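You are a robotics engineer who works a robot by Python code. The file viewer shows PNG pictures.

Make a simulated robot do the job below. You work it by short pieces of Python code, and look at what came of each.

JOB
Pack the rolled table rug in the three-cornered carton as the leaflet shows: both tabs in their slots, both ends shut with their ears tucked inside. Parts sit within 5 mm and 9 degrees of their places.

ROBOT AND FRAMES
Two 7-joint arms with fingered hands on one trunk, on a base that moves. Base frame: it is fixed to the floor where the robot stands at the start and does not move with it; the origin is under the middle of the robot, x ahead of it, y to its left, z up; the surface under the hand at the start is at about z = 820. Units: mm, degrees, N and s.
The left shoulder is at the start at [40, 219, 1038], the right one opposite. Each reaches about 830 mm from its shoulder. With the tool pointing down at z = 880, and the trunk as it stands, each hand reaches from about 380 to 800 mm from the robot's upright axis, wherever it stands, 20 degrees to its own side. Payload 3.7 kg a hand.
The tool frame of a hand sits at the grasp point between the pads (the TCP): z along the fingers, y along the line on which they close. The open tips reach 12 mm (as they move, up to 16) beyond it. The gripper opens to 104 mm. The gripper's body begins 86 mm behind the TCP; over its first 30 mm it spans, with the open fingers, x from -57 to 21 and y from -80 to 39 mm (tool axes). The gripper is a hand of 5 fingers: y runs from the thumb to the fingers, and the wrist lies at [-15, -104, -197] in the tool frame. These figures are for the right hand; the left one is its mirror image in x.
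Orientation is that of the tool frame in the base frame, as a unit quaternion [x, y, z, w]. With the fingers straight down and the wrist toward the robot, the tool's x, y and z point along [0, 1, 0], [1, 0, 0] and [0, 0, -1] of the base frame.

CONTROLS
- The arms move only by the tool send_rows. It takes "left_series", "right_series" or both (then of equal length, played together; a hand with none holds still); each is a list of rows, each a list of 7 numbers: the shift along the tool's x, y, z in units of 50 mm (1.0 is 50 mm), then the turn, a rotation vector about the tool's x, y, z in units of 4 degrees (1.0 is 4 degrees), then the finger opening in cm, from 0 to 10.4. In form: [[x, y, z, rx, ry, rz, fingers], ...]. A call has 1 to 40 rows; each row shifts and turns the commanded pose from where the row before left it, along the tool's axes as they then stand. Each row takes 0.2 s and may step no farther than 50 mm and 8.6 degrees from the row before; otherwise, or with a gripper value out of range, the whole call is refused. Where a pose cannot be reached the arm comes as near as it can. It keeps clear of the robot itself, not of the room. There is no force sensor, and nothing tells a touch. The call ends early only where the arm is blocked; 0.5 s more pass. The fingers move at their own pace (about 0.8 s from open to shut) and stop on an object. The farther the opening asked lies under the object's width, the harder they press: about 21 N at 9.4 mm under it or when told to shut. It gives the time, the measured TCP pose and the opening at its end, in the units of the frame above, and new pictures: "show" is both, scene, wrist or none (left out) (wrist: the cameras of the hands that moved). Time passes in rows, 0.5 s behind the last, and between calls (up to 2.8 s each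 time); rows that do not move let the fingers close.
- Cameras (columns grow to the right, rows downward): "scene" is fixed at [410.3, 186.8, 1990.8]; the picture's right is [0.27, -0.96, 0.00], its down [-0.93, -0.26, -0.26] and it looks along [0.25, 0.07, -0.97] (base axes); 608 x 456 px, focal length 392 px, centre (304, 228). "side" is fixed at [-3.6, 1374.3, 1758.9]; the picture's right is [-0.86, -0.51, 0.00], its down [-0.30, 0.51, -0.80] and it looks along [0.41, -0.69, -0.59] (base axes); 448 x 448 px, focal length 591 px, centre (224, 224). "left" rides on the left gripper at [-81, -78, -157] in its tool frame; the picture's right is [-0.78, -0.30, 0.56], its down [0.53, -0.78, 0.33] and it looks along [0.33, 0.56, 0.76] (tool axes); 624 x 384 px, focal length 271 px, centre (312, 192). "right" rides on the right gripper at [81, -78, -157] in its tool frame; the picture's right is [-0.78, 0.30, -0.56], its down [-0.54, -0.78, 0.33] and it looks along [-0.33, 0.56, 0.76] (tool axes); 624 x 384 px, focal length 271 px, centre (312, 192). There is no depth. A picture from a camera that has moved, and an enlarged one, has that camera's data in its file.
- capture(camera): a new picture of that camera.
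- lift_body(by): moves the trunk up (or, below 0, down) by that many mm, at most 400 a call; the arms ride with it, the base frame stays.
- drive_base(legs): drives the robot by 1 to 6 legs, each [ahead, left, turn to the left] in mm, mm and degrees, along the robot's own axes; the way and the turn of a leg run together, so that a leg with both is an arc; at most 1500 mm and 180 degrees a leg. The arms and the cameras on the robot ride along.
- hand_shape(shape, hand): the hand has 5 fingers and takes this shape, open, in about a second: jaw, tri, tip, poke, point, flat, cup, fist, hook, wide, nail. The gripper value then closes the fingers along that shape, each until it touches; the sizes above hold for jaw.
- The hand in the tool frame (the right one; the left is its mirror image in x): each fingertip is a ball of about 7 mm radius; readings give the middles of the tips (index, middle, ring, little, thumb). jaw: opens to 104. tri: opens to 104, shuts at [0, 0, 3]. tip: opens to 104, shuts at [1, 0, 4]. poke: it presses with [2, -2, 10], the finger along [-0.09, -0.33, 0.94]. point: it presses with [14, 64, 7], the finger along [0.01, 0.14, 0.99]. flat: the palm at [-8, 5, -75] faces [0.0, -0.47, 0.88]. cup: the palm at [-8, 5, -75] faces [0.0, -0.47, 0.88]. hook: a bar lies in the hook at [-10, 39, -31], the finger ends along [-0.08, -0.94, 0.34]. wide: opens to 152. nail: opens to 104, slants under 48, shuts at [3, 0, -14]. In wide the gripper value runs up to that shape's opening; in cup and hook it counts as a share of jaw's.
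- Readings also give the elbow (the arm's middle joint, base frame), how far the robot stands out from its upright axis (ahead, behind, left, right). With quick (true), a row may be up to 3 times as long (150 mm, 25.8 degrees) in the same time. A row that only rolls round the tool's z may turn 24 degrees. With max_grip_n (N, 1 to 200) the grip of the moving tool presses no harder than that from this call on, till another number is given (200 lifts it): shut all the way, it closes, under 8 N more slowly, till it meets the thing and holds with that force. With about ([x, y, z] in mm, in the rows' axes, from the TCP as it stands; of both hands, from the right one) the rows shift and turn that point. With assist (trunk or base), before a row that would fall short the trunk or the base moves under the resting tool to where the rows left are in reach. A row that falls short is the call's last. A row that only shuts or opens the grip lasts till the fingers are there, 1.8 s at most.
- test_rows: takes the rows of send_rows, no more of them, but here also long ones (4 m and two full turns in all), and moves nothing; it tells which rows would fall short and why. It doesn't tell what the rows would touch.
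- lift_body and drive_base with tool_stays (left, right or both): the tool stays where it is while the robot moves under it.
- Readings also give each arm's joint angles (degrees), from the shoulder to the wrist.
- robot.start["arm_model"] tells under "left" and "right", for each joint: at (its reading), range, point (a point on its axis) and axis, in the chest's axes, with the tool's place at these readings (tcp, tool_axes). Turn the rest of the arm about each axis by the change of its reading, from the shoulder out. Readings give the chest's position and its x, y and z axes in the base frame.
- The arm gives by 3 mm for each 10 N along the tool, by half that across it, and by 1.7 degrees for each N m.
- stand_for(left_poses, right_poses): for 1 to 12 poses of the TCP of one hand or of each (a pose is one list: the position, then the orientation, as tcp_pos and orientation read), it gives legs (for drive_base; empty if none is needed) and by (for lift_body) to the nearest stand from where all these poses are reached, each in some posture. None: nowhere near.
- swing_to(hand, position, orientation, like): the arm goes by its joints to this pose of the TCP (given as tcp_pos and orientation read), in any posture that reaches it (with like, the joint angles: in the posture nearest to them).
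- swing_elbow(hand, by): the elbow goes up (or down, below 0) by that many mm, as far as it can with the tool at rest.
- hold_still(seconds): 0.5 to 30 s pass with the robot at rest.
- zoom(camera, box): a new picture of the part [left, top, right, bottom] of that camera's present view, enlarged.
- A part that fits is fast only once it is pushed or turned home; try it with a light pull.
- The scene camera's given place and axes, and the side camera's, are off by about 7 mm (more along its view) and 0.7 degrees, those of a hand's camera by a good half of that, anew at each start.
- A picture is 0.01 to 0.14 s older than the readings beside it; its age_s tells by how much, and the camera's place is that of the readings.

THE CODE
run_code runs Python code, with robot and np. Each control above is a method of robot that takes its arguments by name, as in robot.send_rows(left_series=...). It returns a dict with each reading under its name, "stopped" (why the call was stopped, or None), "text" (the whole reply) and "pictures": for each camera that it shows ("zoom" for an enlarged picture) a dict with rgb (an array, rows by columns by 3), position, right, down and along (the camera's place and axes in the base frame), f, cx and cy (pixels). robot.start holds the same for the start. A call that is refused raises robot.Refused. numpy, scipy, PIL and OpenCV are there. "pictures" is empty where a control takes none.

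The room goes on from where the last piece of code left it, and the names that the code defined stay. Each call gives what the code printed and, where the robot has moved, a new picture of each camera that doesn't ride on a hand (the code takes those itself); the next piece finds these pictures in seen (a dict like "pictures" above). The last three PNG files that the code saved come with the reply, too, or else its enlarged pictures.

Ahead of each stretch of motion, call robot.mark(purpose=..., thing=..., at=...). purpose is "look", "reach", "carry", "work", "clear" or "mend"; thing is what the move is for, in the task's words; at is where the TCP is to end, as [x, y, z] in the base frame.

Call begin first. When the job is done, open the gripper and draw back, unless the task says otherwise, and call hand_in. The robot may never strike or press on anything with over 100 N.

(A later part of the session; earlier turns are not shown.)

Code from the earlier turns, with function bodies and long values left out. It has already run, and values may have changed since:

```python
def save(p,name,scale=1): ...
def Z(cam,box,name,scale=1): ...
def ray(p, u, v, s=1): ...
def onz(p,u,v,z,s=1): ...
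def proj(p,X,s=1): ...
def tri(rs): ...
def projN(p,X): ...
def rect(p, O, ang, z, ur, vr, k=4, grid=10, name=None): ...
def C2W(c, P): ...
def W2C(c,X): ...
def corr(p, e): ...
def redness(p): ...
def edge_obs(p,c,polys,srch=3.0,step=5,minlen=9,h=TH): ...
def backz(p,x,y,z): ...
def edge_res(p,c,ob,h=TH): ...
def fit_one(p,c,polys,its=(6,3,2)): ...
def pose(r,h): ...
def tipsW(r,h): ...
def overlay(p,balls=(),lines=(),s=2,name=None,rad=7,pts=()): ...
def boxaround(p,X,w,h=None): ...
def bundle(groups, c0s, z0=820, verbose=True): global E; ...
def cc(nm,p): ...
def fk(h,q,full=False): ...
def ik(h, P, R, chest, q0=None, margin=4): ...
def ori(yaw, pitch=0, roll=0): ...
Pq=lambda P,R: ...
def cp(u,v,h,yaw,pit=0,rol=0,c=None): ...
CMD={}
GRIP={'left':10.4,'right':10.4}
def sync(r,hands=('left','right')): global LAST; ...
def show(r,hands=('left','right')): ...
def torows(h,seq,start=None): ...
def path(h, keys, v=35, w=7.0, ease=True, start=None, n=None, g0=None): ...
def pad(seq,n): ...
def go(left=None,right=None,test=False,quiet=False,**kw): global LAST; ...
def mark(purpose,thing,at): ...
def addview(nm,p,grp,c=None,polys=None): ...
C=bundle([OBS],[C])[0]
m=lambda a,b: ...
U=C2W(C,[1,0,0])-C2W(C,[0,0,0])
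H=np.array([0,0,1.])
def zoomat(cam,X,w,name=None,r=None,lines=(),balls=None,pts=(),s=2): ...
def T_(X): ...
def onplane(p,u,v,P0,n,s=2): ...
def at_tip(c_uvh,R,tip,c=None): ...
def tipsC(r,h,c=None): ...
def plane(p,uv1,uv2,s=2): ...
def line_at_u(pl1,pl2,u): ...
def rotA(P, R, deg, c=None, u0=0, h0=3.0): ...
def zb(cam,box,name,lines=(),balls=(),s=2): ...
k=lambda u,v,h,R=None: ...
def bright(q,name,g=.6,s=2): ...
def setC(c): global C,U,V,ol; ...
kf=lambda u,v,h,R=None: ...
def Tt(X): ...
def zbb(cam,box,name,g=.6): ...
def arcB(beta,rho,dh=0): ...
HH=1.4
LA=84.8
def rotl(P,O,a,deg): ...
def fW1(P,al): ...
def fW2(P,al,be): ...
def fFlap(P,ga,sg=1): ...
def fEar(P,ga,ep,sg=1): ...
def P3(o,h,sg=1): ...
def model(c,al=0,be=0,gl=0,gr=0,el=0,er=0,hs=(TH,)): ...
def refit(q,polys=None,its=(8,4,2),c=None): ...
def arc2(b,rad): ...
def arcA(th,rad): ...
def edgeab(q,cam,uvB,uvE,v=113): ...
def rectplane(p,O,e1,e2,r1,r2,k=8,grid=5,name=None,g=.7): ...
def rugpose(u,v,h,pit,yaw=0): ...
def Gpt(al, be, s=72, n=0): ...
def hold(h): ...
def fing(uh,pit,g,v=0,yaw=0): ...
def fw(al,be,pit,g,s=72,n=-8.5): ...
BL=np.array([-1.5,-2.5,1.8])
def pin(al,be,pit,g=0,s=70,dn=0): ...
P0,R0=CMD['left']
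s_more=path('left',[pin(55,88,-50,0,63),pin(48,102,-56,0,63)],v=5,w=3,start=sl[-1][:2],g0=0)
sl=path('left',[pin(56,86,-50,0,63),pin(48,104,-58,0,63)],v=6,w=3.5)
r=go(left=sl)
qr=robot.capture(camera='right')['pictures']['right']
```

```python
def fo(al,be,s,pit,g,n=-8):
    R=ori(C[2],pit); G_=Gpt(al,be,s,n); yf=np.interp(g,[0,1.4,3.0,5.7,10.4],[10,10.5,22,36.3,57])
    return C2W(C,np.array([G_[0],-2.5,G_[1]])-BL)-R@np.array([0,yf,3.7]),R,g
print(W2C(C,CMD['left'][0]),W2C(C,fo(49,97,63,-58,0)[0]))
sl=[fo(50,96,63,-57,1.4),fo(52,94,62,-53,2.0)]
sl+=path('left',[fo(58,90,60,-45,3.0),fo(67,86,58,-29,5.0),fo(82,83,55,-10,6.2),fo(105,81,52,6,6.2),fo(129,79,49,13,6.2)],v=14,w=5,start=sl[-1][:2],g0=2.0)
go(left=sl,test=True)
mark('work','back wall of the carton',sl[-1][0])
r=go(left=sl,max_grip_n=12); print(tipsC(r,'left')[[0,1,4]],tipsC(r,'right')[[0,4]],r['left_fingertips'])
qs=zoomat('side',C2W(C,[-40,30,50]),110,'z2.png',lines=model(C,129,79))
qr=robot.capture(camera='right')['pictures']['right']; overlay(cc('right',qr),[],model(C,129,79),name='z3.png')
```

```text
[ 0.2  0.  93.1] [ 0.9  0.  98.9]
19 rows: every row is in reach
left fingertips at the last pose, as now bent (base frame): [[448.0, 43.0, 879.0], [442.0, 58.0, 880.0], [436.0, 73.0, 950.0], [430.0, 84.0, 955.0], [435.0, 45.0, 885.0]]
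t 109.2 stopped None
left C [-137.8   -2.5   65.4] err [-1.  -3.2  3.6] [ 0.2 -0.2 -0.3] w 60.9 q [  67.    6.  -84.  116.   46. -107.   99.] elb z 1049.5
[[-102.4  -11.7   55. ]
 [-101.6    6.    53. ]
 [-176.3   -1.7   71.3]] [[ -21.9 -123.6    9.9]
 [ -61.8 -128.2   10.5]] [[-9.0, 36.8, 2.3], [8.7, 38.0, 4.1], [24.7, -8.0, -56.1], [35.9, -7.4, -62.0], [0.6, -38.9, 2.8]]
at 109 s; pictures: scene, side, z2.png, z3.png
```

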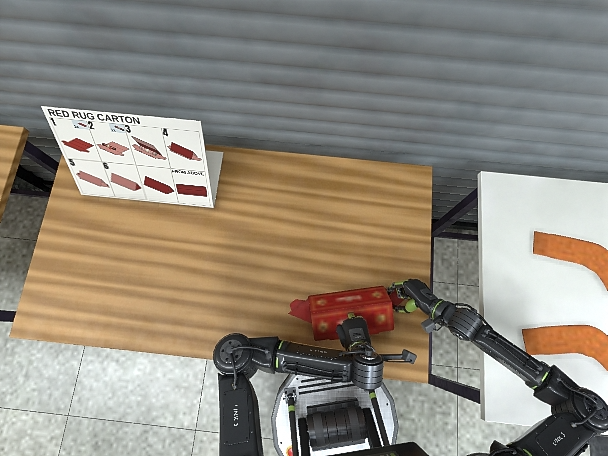

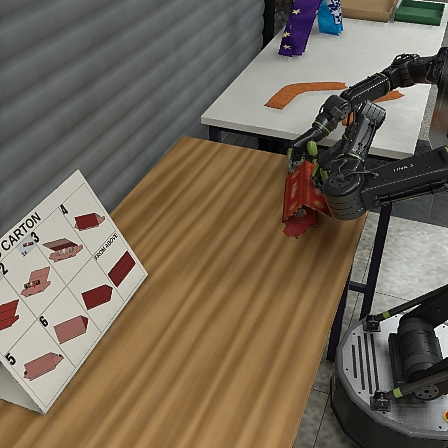

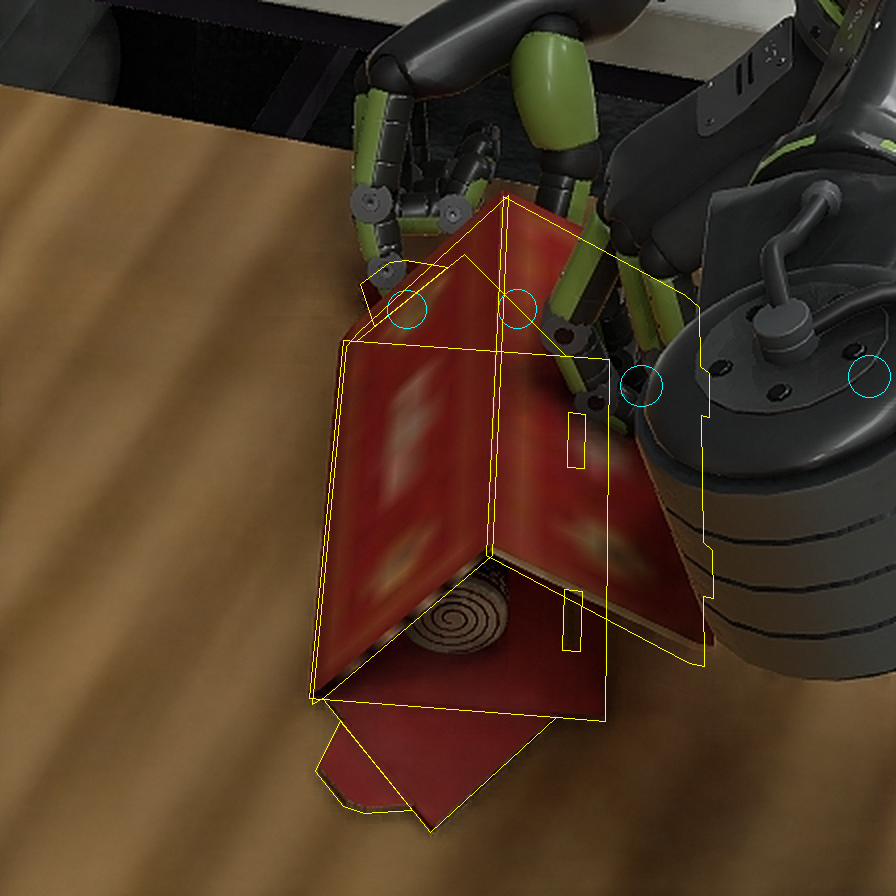

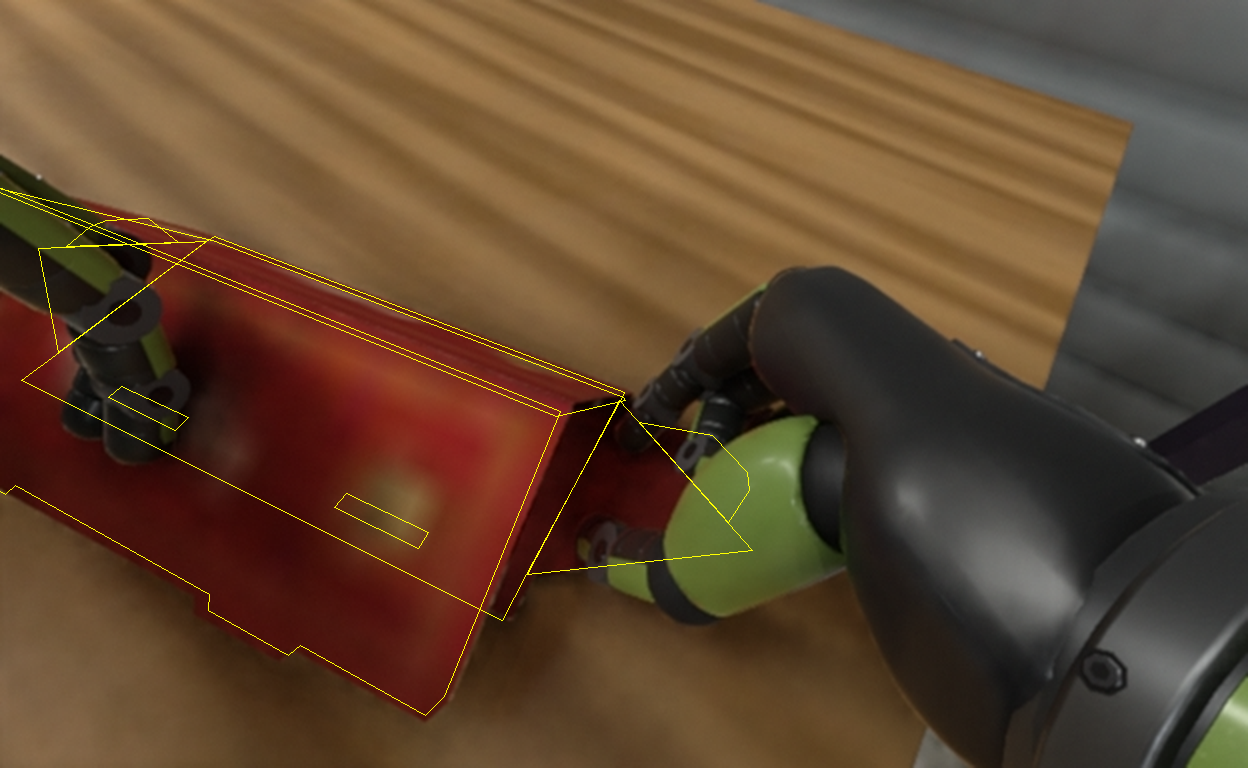

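```python
sl=path('left',[fo(134.5,78.5,49,14,6.2)],v=3,ease=False); sl+= [sl[-1]]*3
r=go(left=sl)
qs=zoomat('side',C2W(C,[-50,100,35]),75,'z1.png',lines=model(C,134,75))
rectplane(cc('side',qs),C2W(C,[0,113,0]),-U,H,(-15,150),(-10,90),k=7,name='z2.png')
```

```text
t 111.0 stopped None
left C [-141.8   -2.1   55.2] err [-1.  -2.7  2.2] [-0.  -0.4  0. ] w 62.4 q [  72.    7.  -90.  116.   50. -102.  103.] elb z 1069.0
at 111 s; pictures: scene, side, z1.png, z2.png
```

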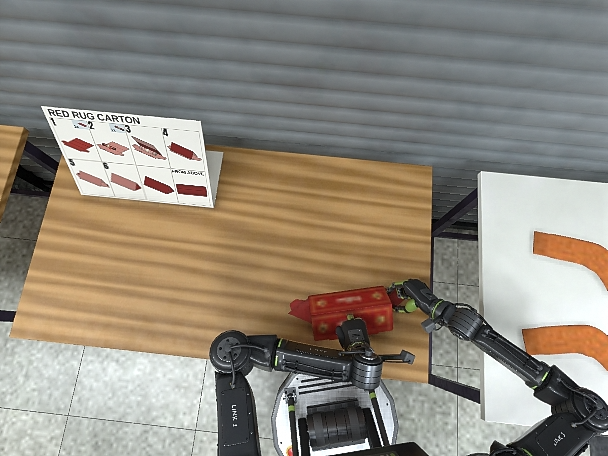

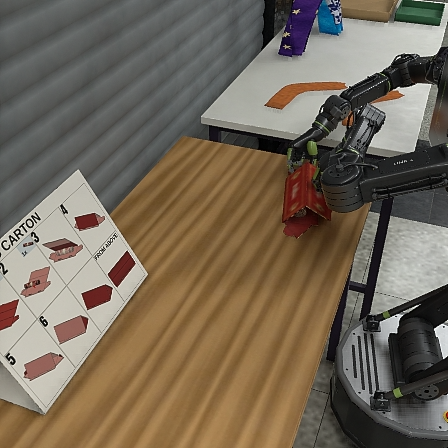

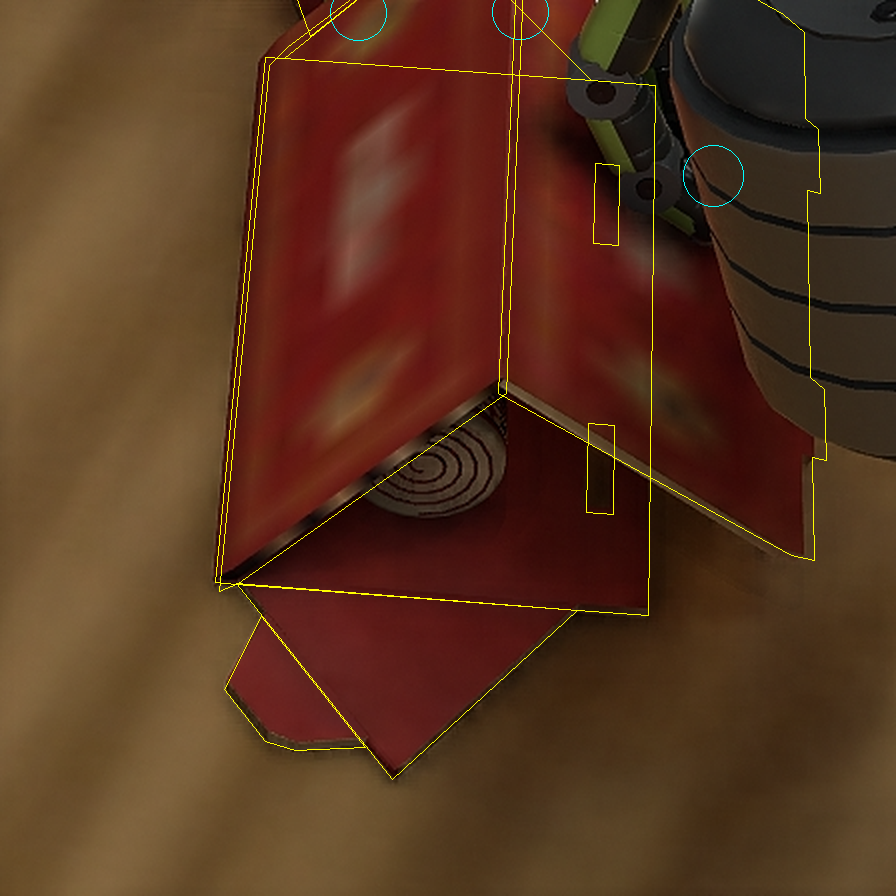

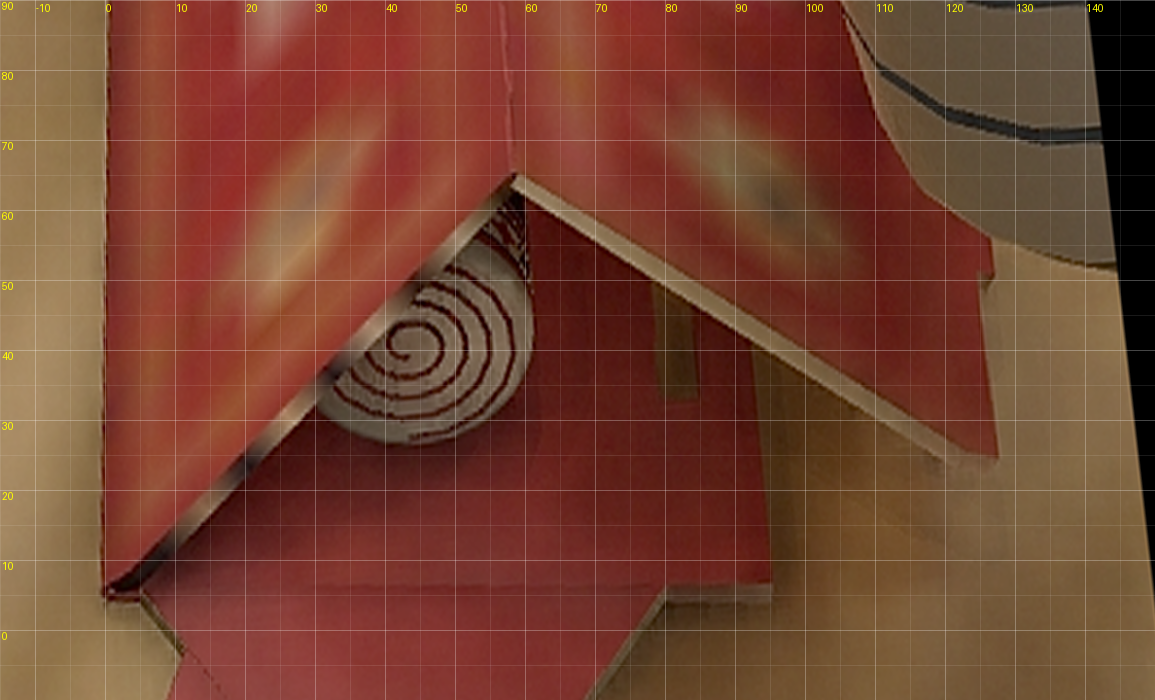

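```python
sl=path('left',[fo(120,73,49,13,6.2),fo(103,66,49,12,6.5),fo(92,60,47,12,7.0,-14),fo(88,58,30,14,8.5,-30)],v=16)
mark('reach','roof of the carton',sl[-1][0])
r=go(left=sl); print(tipsC(r,'left')[[0,1,4]])
qs=zoomat('side',C2W(C,[-45,100,60]),85,'z1.png',lines=model(C,100,65))
rectplane(cc('side',qs),C2W(C,[0,113,0]),-U,H,(-15,150),(-10,140),k=6,name='z2.png')
```

```text
t 113.8 stopped None
left C [-51.3  -2.4 142.7] err [-0.3 -2.8  1.4] [ 0.4 -0.2 -0.1] w 86.9 q [ 86.   8. -82. 101.  63. -98.  89.] elb z 1142.9
[[  -3.2  -11.4  127.8]
 [  -3.6    6.9  126.6]
 [-101.1   -1.3  152. ]]
at 114 s; pictures: scene, side, z1.png, z2.png
```

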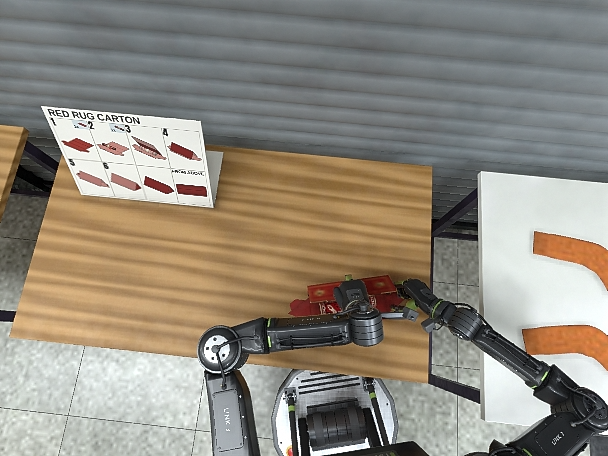

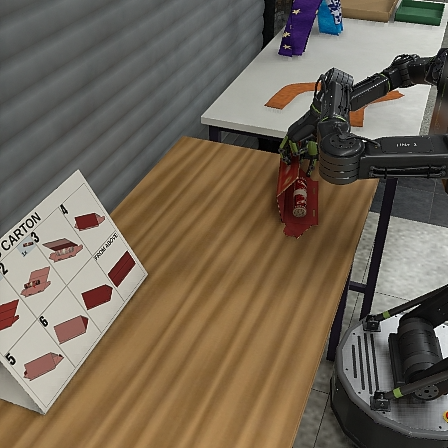

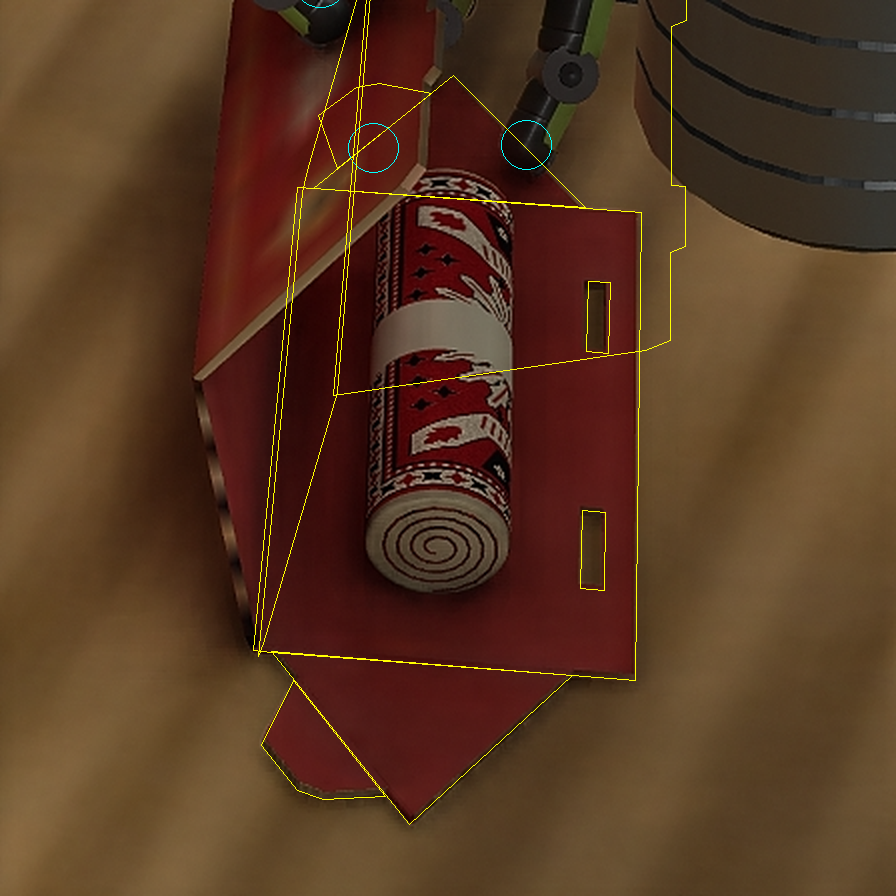

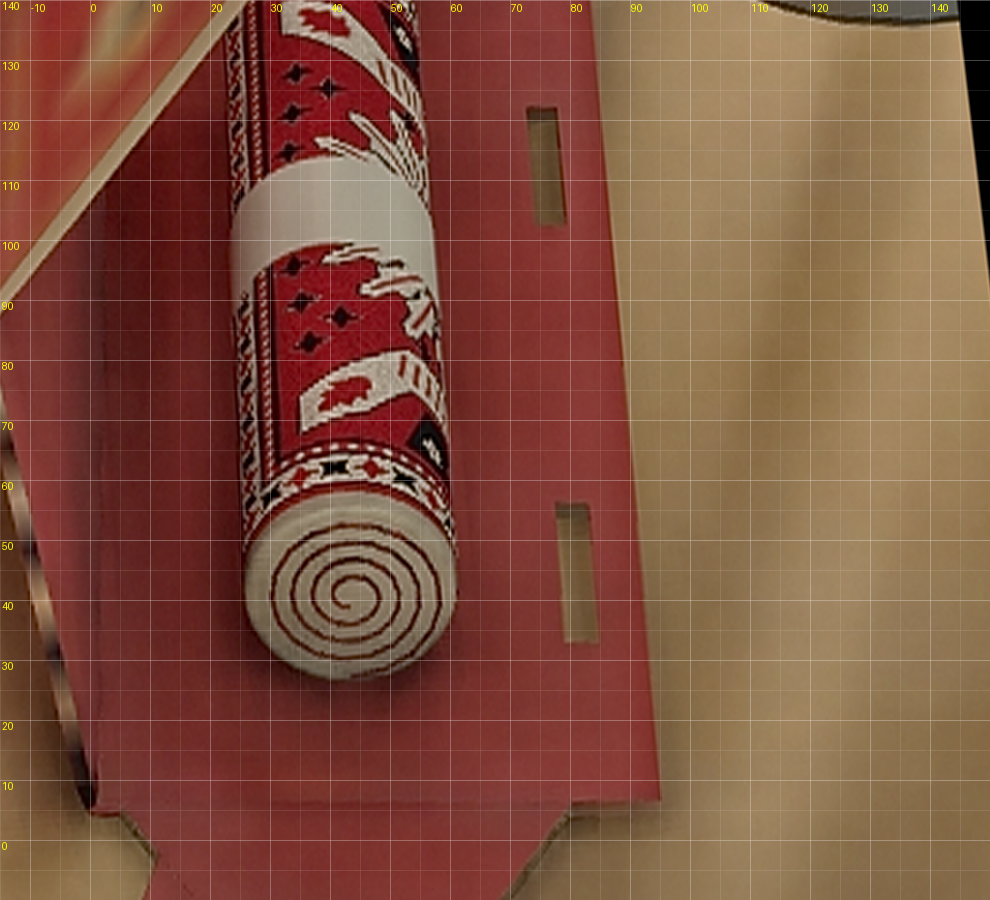

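```python
def thumbpose(uh,pit,g,v=2):
    R=ori(C[2],pit); yt=-(g*5+7.6); return C2W(C,np.array([uh[0],v,uh[1]])-BL)-R@np.array([0,yt,2.8]),R,g
sl=path('left',[thumbpose((-80,178),12,9.5),thumbpose((-30,176),10,10.4),thumbpose((-3,160),8,10.4)],v=28)
go(left=sl,test=True)
r=go(left=sl)
r=robot.hand_shape(shape='jaw',hand='left'); GRIP['left']=10.4; LAST=r; print(tipsC(r,'left'))
qs=zoomat('side',C2W(C,[-10,80,90]),110,'z1.png',lines=model(C,77,52))
rectplane(cc('side',qs),C2W(C,[0,113,0]),-U,H,(-50,110),(-10,170),k=5,name='z2.png')
```

```text
7 rows: every row is in reach
left fingertips at the last pose, as now bent (base frame): [[660.0, 137.0, 965.0], [653.0, 154.0, 965.0], [603.0, 150.0, 1032.0], [598.0, 160.0, 1038.0], [564.0, 107.0, 980.0]]
t 115.7 stopped None
left C [ 55.9   2.2 153.2] err [-0.9 -2.8  0.5] [-0.1  0.  -0.3] w 96.3 q [ 88.   6. -83.  83.  59. -88.  74.] elb z 1156.5
[[109.4  -4.5 141.9]
 [113.9  13.6 142.2]
 [108.3  28.9 144. ]
 [106.   44.7 160.6]
 [ -3.8   2.7 160.9]]
at 117 s; pictures: scene, side, z1.png, z2.png
```

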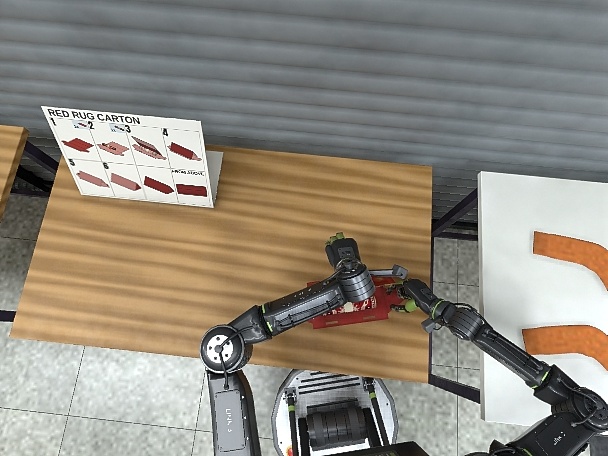

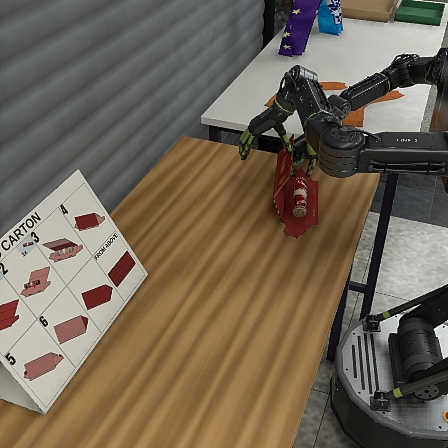

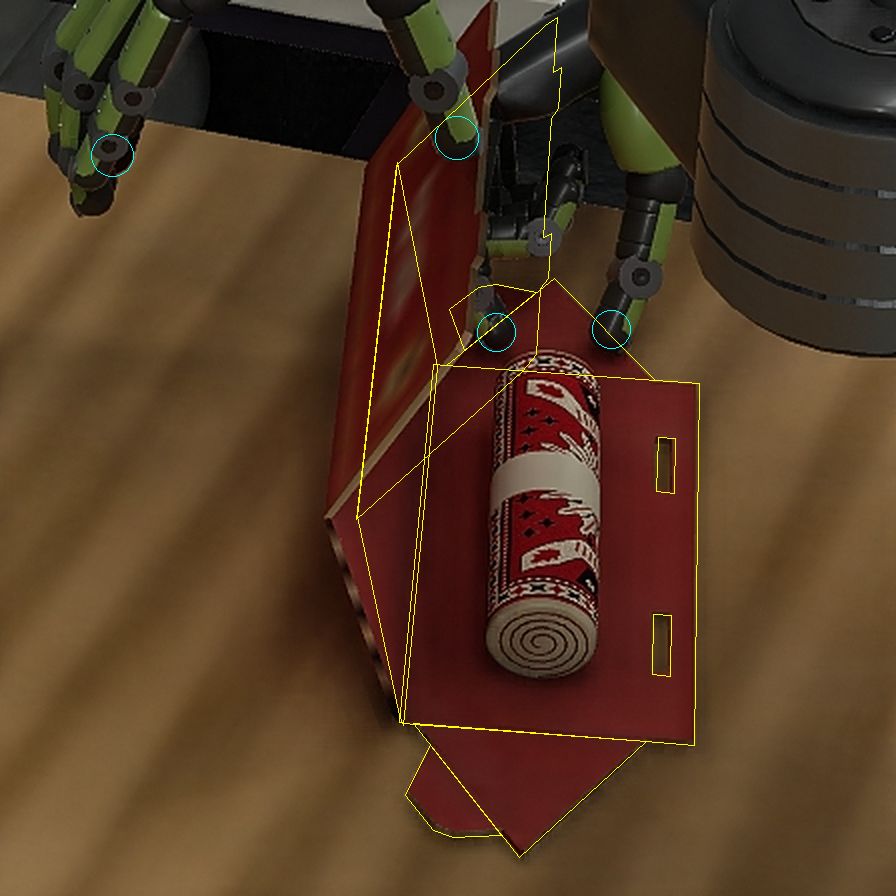

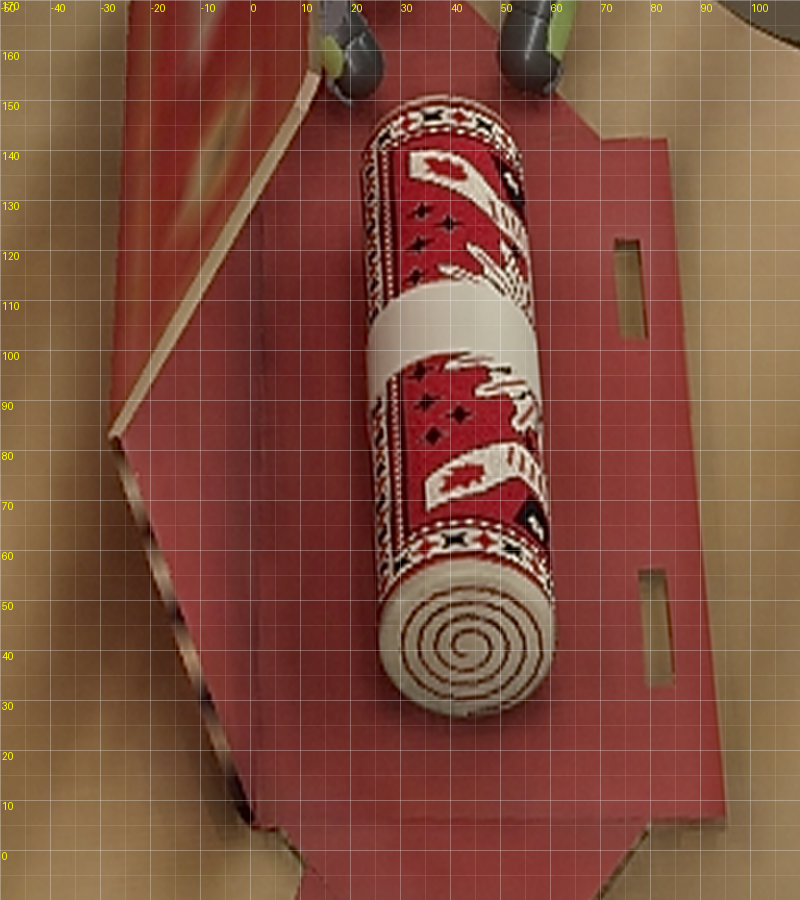

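```python
def W1pt(al,sf,n=-7.9):
    a=np.radians(al); return np.array([(LA-sf)*np.cos(a)-n*np.sin(a),HH+(LA-sf)*np.sin(a)+n*np.cos(a)])
def roof(al,be,st,sf=42,gap=0,v=2,dh=0,du=0):
    t=Gpt(al,be,st,-8.2); f=W1pt(al,sf,-7.9-gap); d=f-t; L=np.linalg.norm(d); pit=np.degrees(np.arctan2(-d[1],d[0]))-np.degrees(1.2/L)
    return thumbpose(t+[du,dh],pit,(L-14.6)/10,v)
for a in ((113,95,56),(116,106,54),(119,120,52)):
    P,R,g=roof(*a); print(a,W2C(C,P),round(g,2),np.degrees(np.arcsin(-R[2,1])))
sl=path('left',[thumbpose(Gpt(71,49,66,-10),6,10.4),thumbpose(Gpt(84,57,64,-8.2),8,10.4),thumbpose(Gpt(97,66,62,-8.2),12,10.4),thumbpose(Gpt(108,80,59,-8.2),14,9.2),roof(113,95,56,gap=2),roof(116,106,54)],v=16,w=5)
go(left=sl,test=True)
mark('work','front wall of the carton',sl[-1][0])
r=go(left=sl,max_grip_n=15); print(tipsC(r,'left'),tipsC(r,'right')[[0,4]])
qs=zoomat('side',C2W(C,[-50,100,35]),75,'z1.png',lines=model(C,116,106))
rectplane(cc('side',qs),C2W(C,[0,113,0]),-U,H,(-15,130),(-10,95),k=7,name='z2.png')
qr=robot.capture(camera='right')['pictures']['right']; overlay(cc('right',qr),[],model(C,116,106),name='z3.png')
```

```text
(113, 95, 56) [-45.5   4.5  53.6] 6.41 11.242123684236503
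(116, 106, 54) [-45.3   4.5  47. ] 5.67 2.45204939007308
(119, 120, 52) [-43.1   4.5  40.6] 4.69 -8.066880844450294
14 rows: every row is in reach
left fingertips at the last pose, as now bent (base frame): [[570.0, 102.0, 864.0], [566.0, 119.0, 864.0], [561.0, 135.0, 868.0], [553.0, 148.0, 887.0], [461.0, 62.0, 872.0]]
t 122.6 stopped None
left C [-48.    1.8  48.5] err [-1.5 -3.5  1.5] [ 0.3  0.3 -0.1] w 60.2 q [ 76.   9. -95. 106.  41. -92.  98.] elb z 1093.1
[[-11.6  -5.   42. ]
 [-11.3  12.4  43.1]
 [-13.4  28.9  47.1]
 [-11.6  43.7  59.3]
 [-85.    1.4  46.7]] [[ -22.4 -123.8    9.9]
 [ -63.2 -128.1   12.2]]
at 123 s; pictures: scene, side, z1.png, z2.png, z3.png
```

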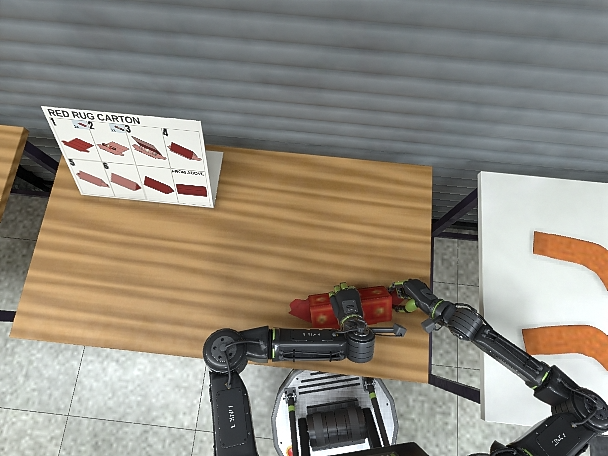

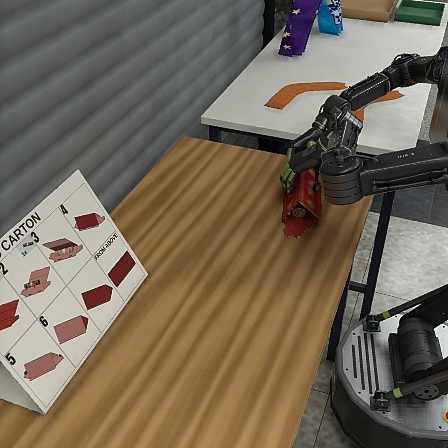

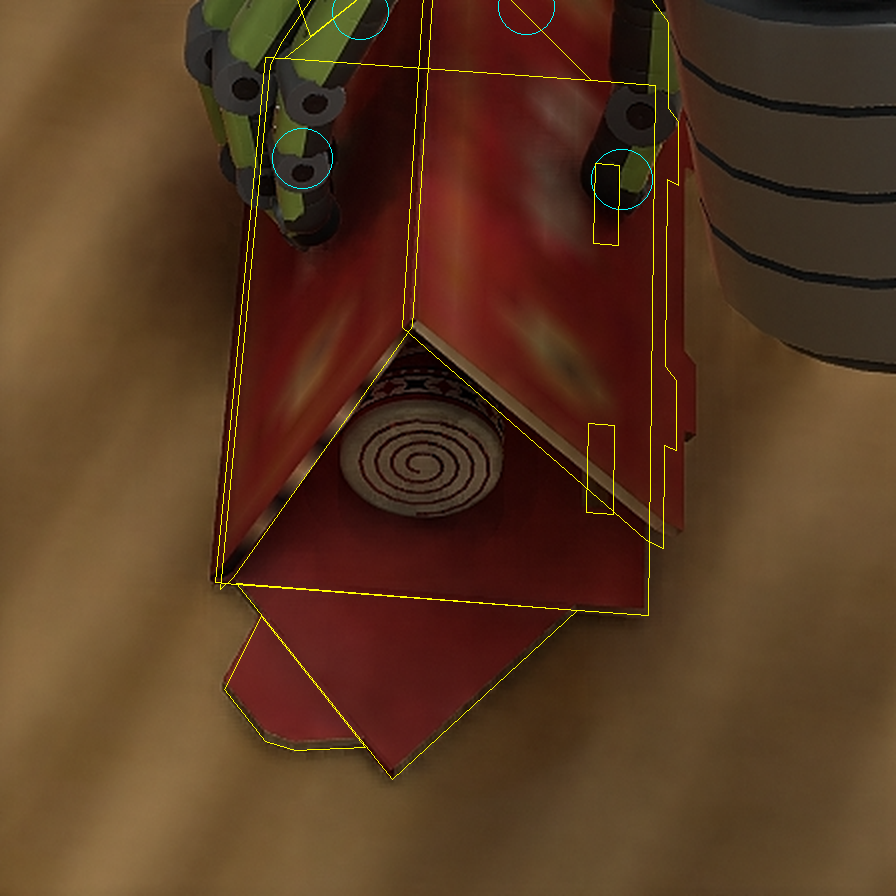

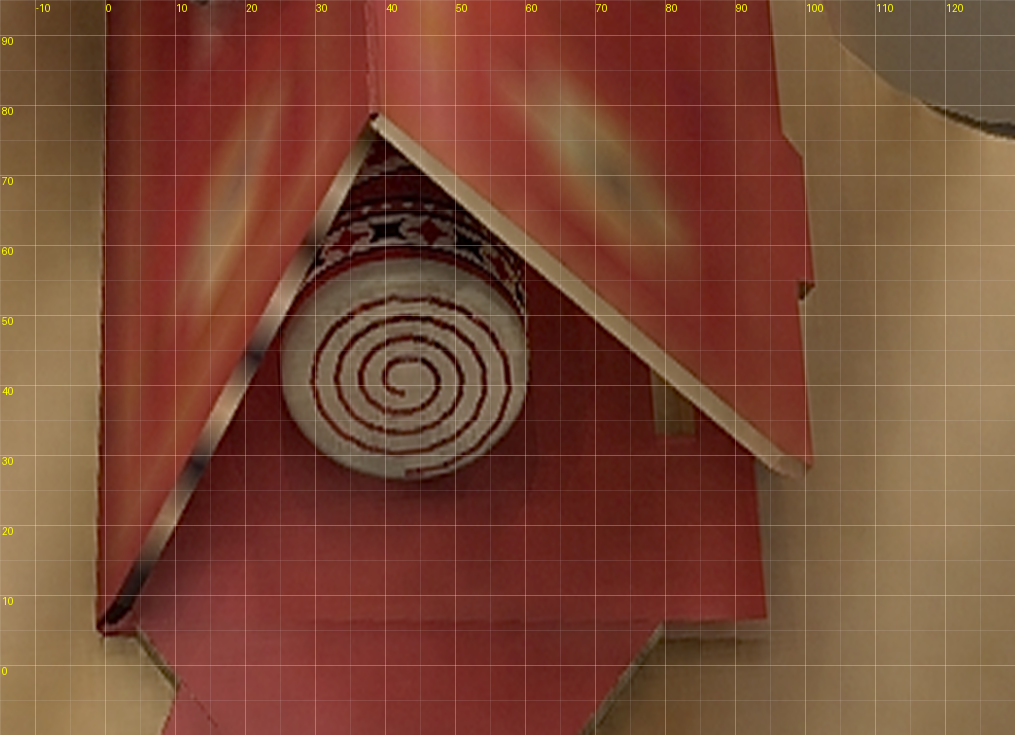

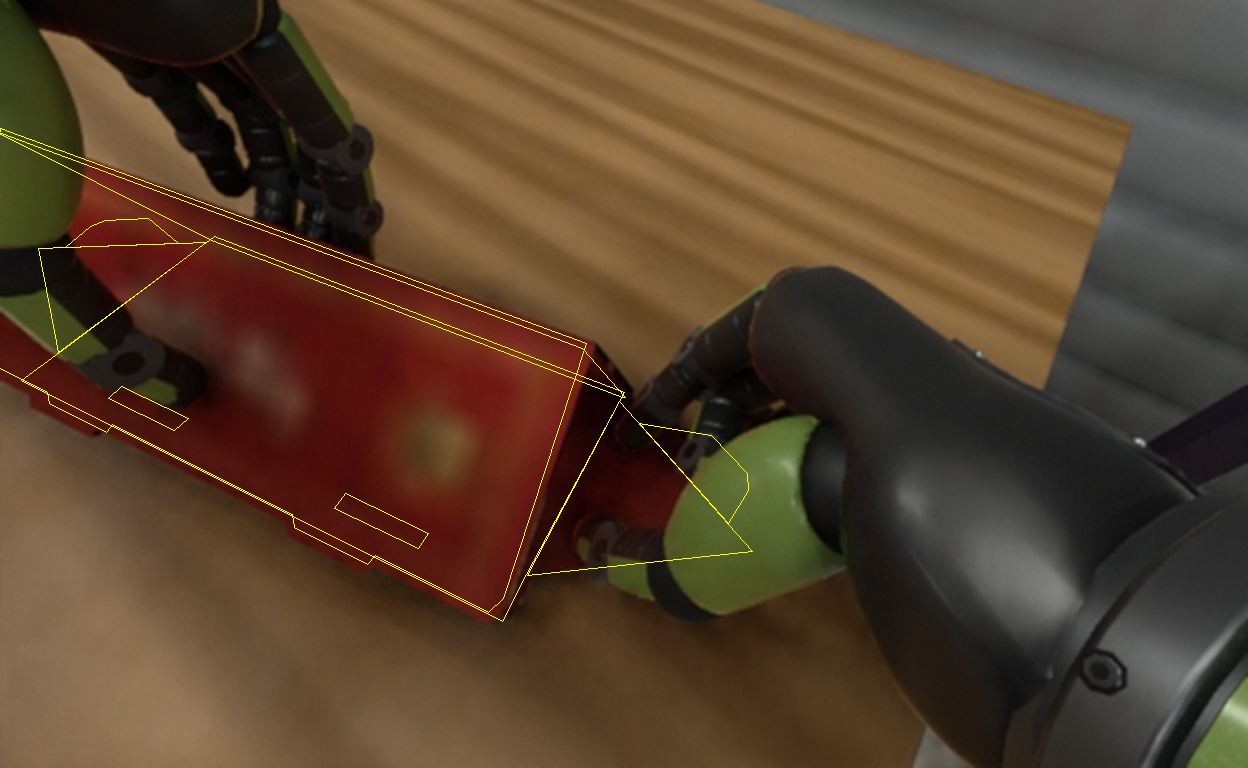

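```python
sl=path('left',[roof(116,115,53),roof(115.6,123.5,52)],v=3,w=2.5,ease=False)
r=go(left=sl); print(tipsC(r,'left'))
def endview(name,w=75):
    qs=zoomat('side',C2W(C,[-50,100,30]),w); rectplane(cc('side',qs),C2W(C,[0,113,0]),-U,H,(-15,115),(-10,95),k=8,name=name); return qs
qs=endview('z1.png')
qr=zoomat('right',C2W(C,[-85,-70,3]),130); bright(qr,'z2.png')
ql=zoomat('left',C2W(C,[-85,-20,3]),300); bright(ql,'z3.png')
```

```text
t 124.2 stopped None
left C [-41.9   1.8  43.6] err [-1.2 -3.4  1.6] [-0.  0. -0.] w 42.5 q [  75.    8. -100.  109.   30.  -94.  103.] elb z 1089.2
[[-12.9  -5.   43.8]
 [-12.2  12.9  43.1]
 [-13.8  28.5  46.9]
 [-16.5  44.7  57.9]
 [-70.8   2.2  37.3]]
at 124 s; pictures: scene, side, z1.png, z2.png, z3.png
```

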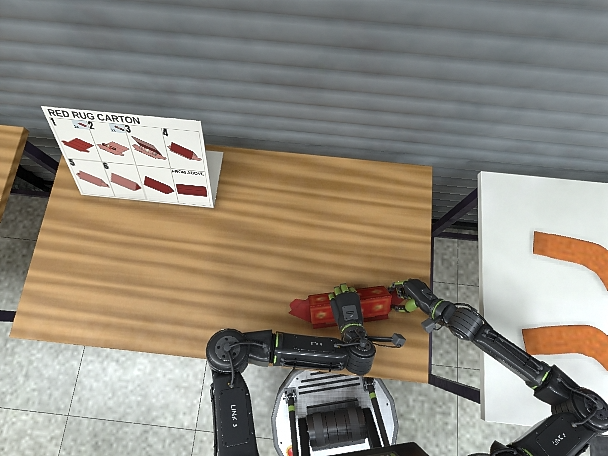

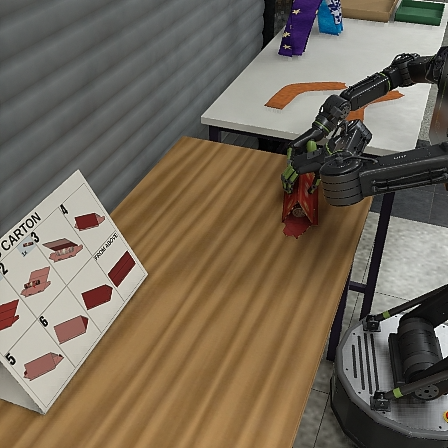

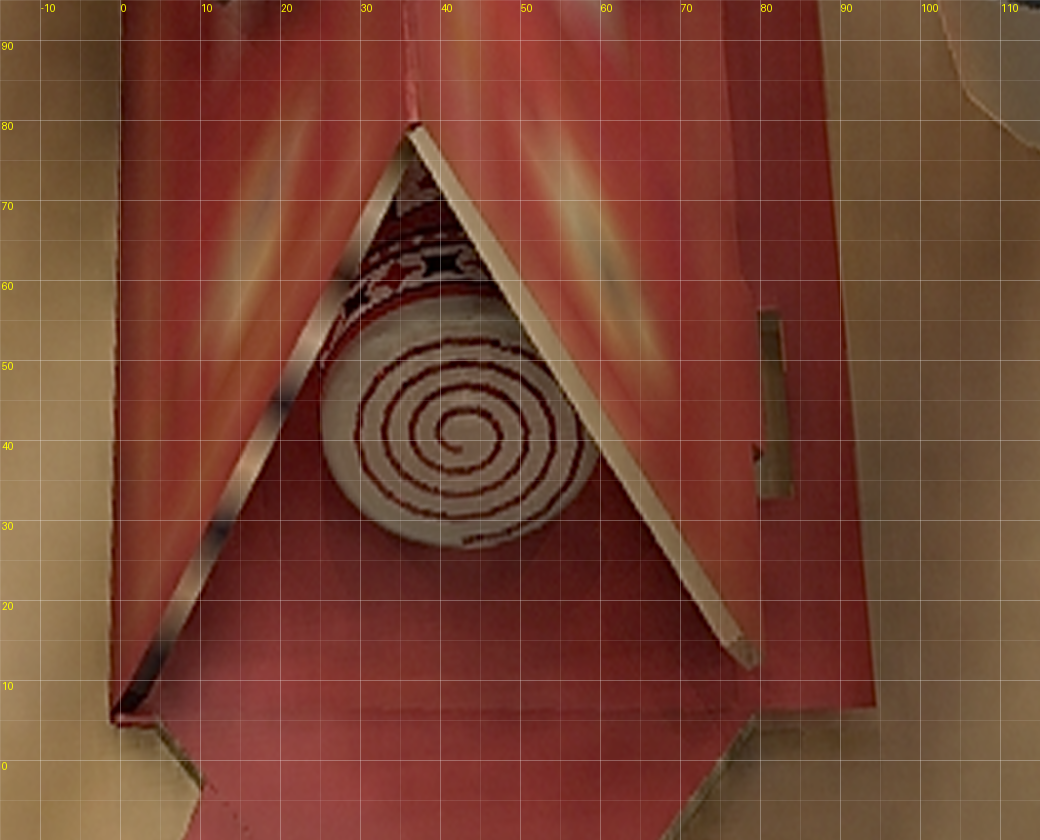

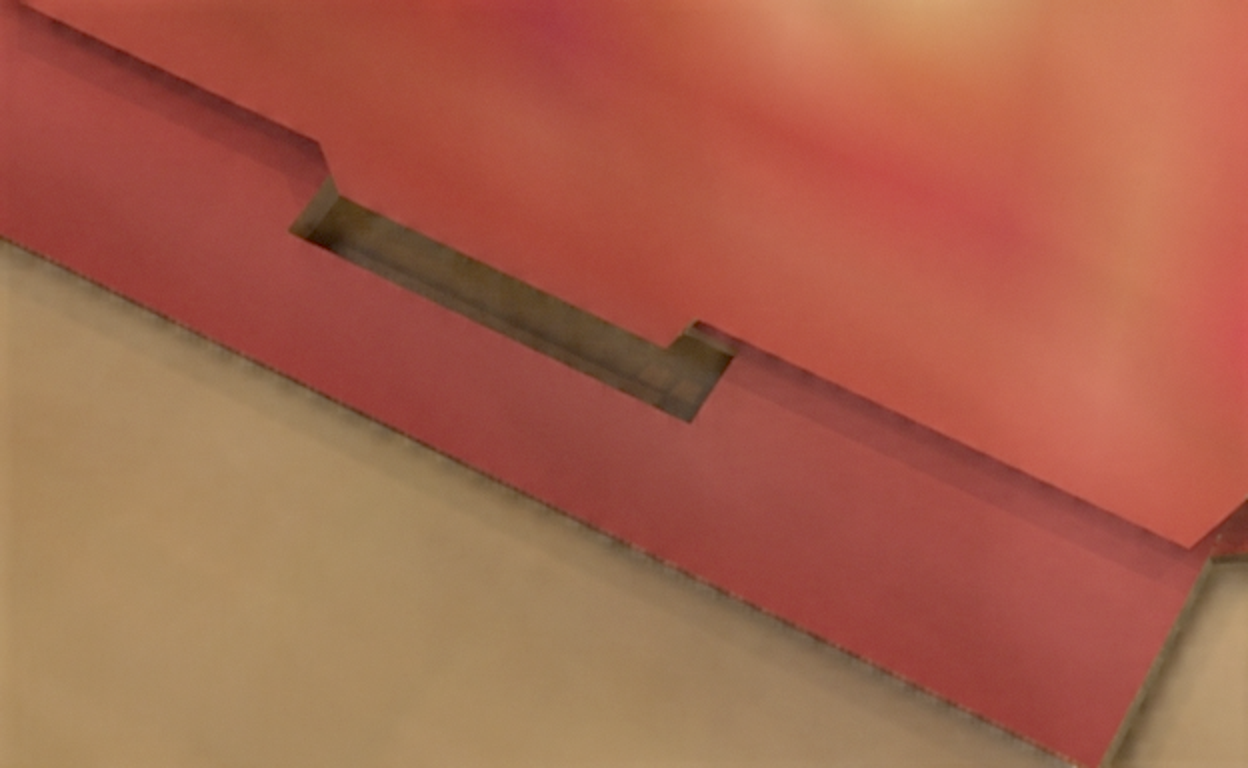

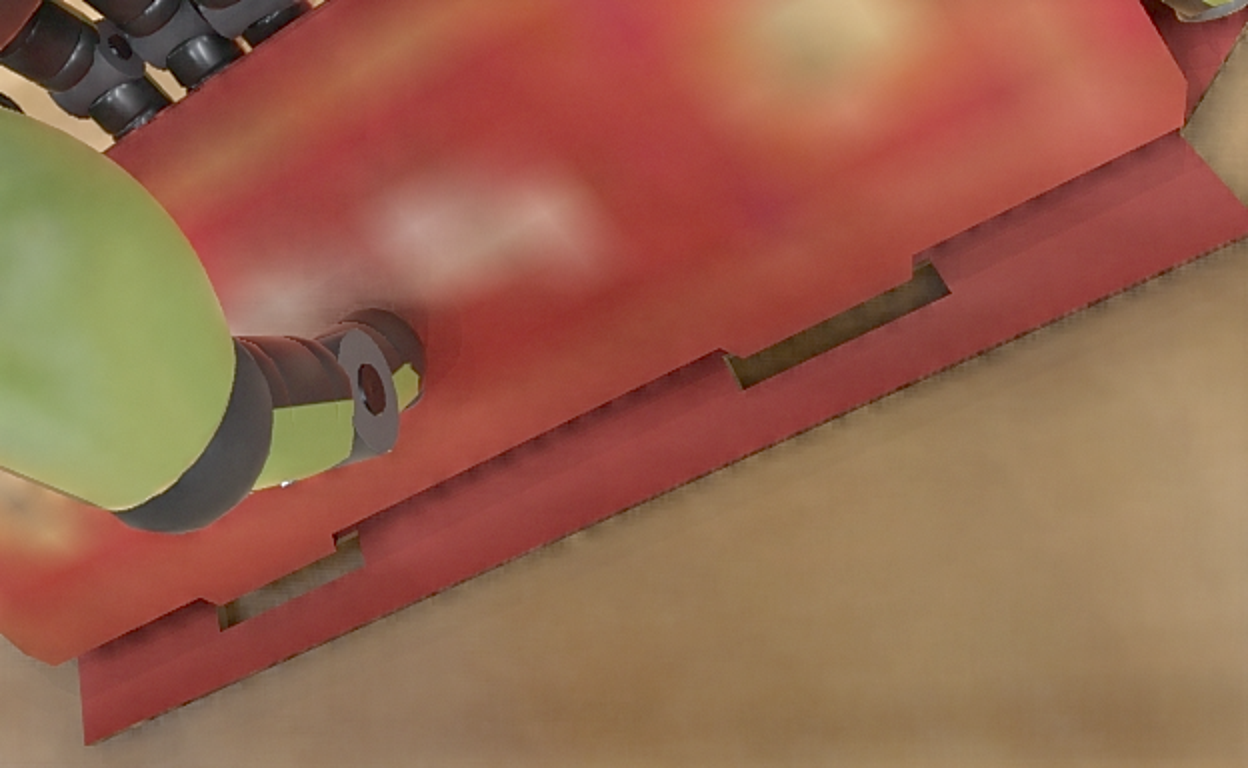

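```python
import inspect
endview('a.png')
q=zoomat('right',C2W(C,[-85,-70,3]),130,'b.png')
q=zoomat('left',C2W(C,[-85,-20,3]),300,'c.png')
print(tipsC(LAST,'left'))
```

```text
[[-12.9  -5.   43.8]
 [-12.2  12.9  43.1]
 [-13.8  28.5  46.9]
 [-16.5  44.7  57.9]
 [-70.8   2.2  37.3]]
at 124 s; pictures: a.png, b.png, c.png
```

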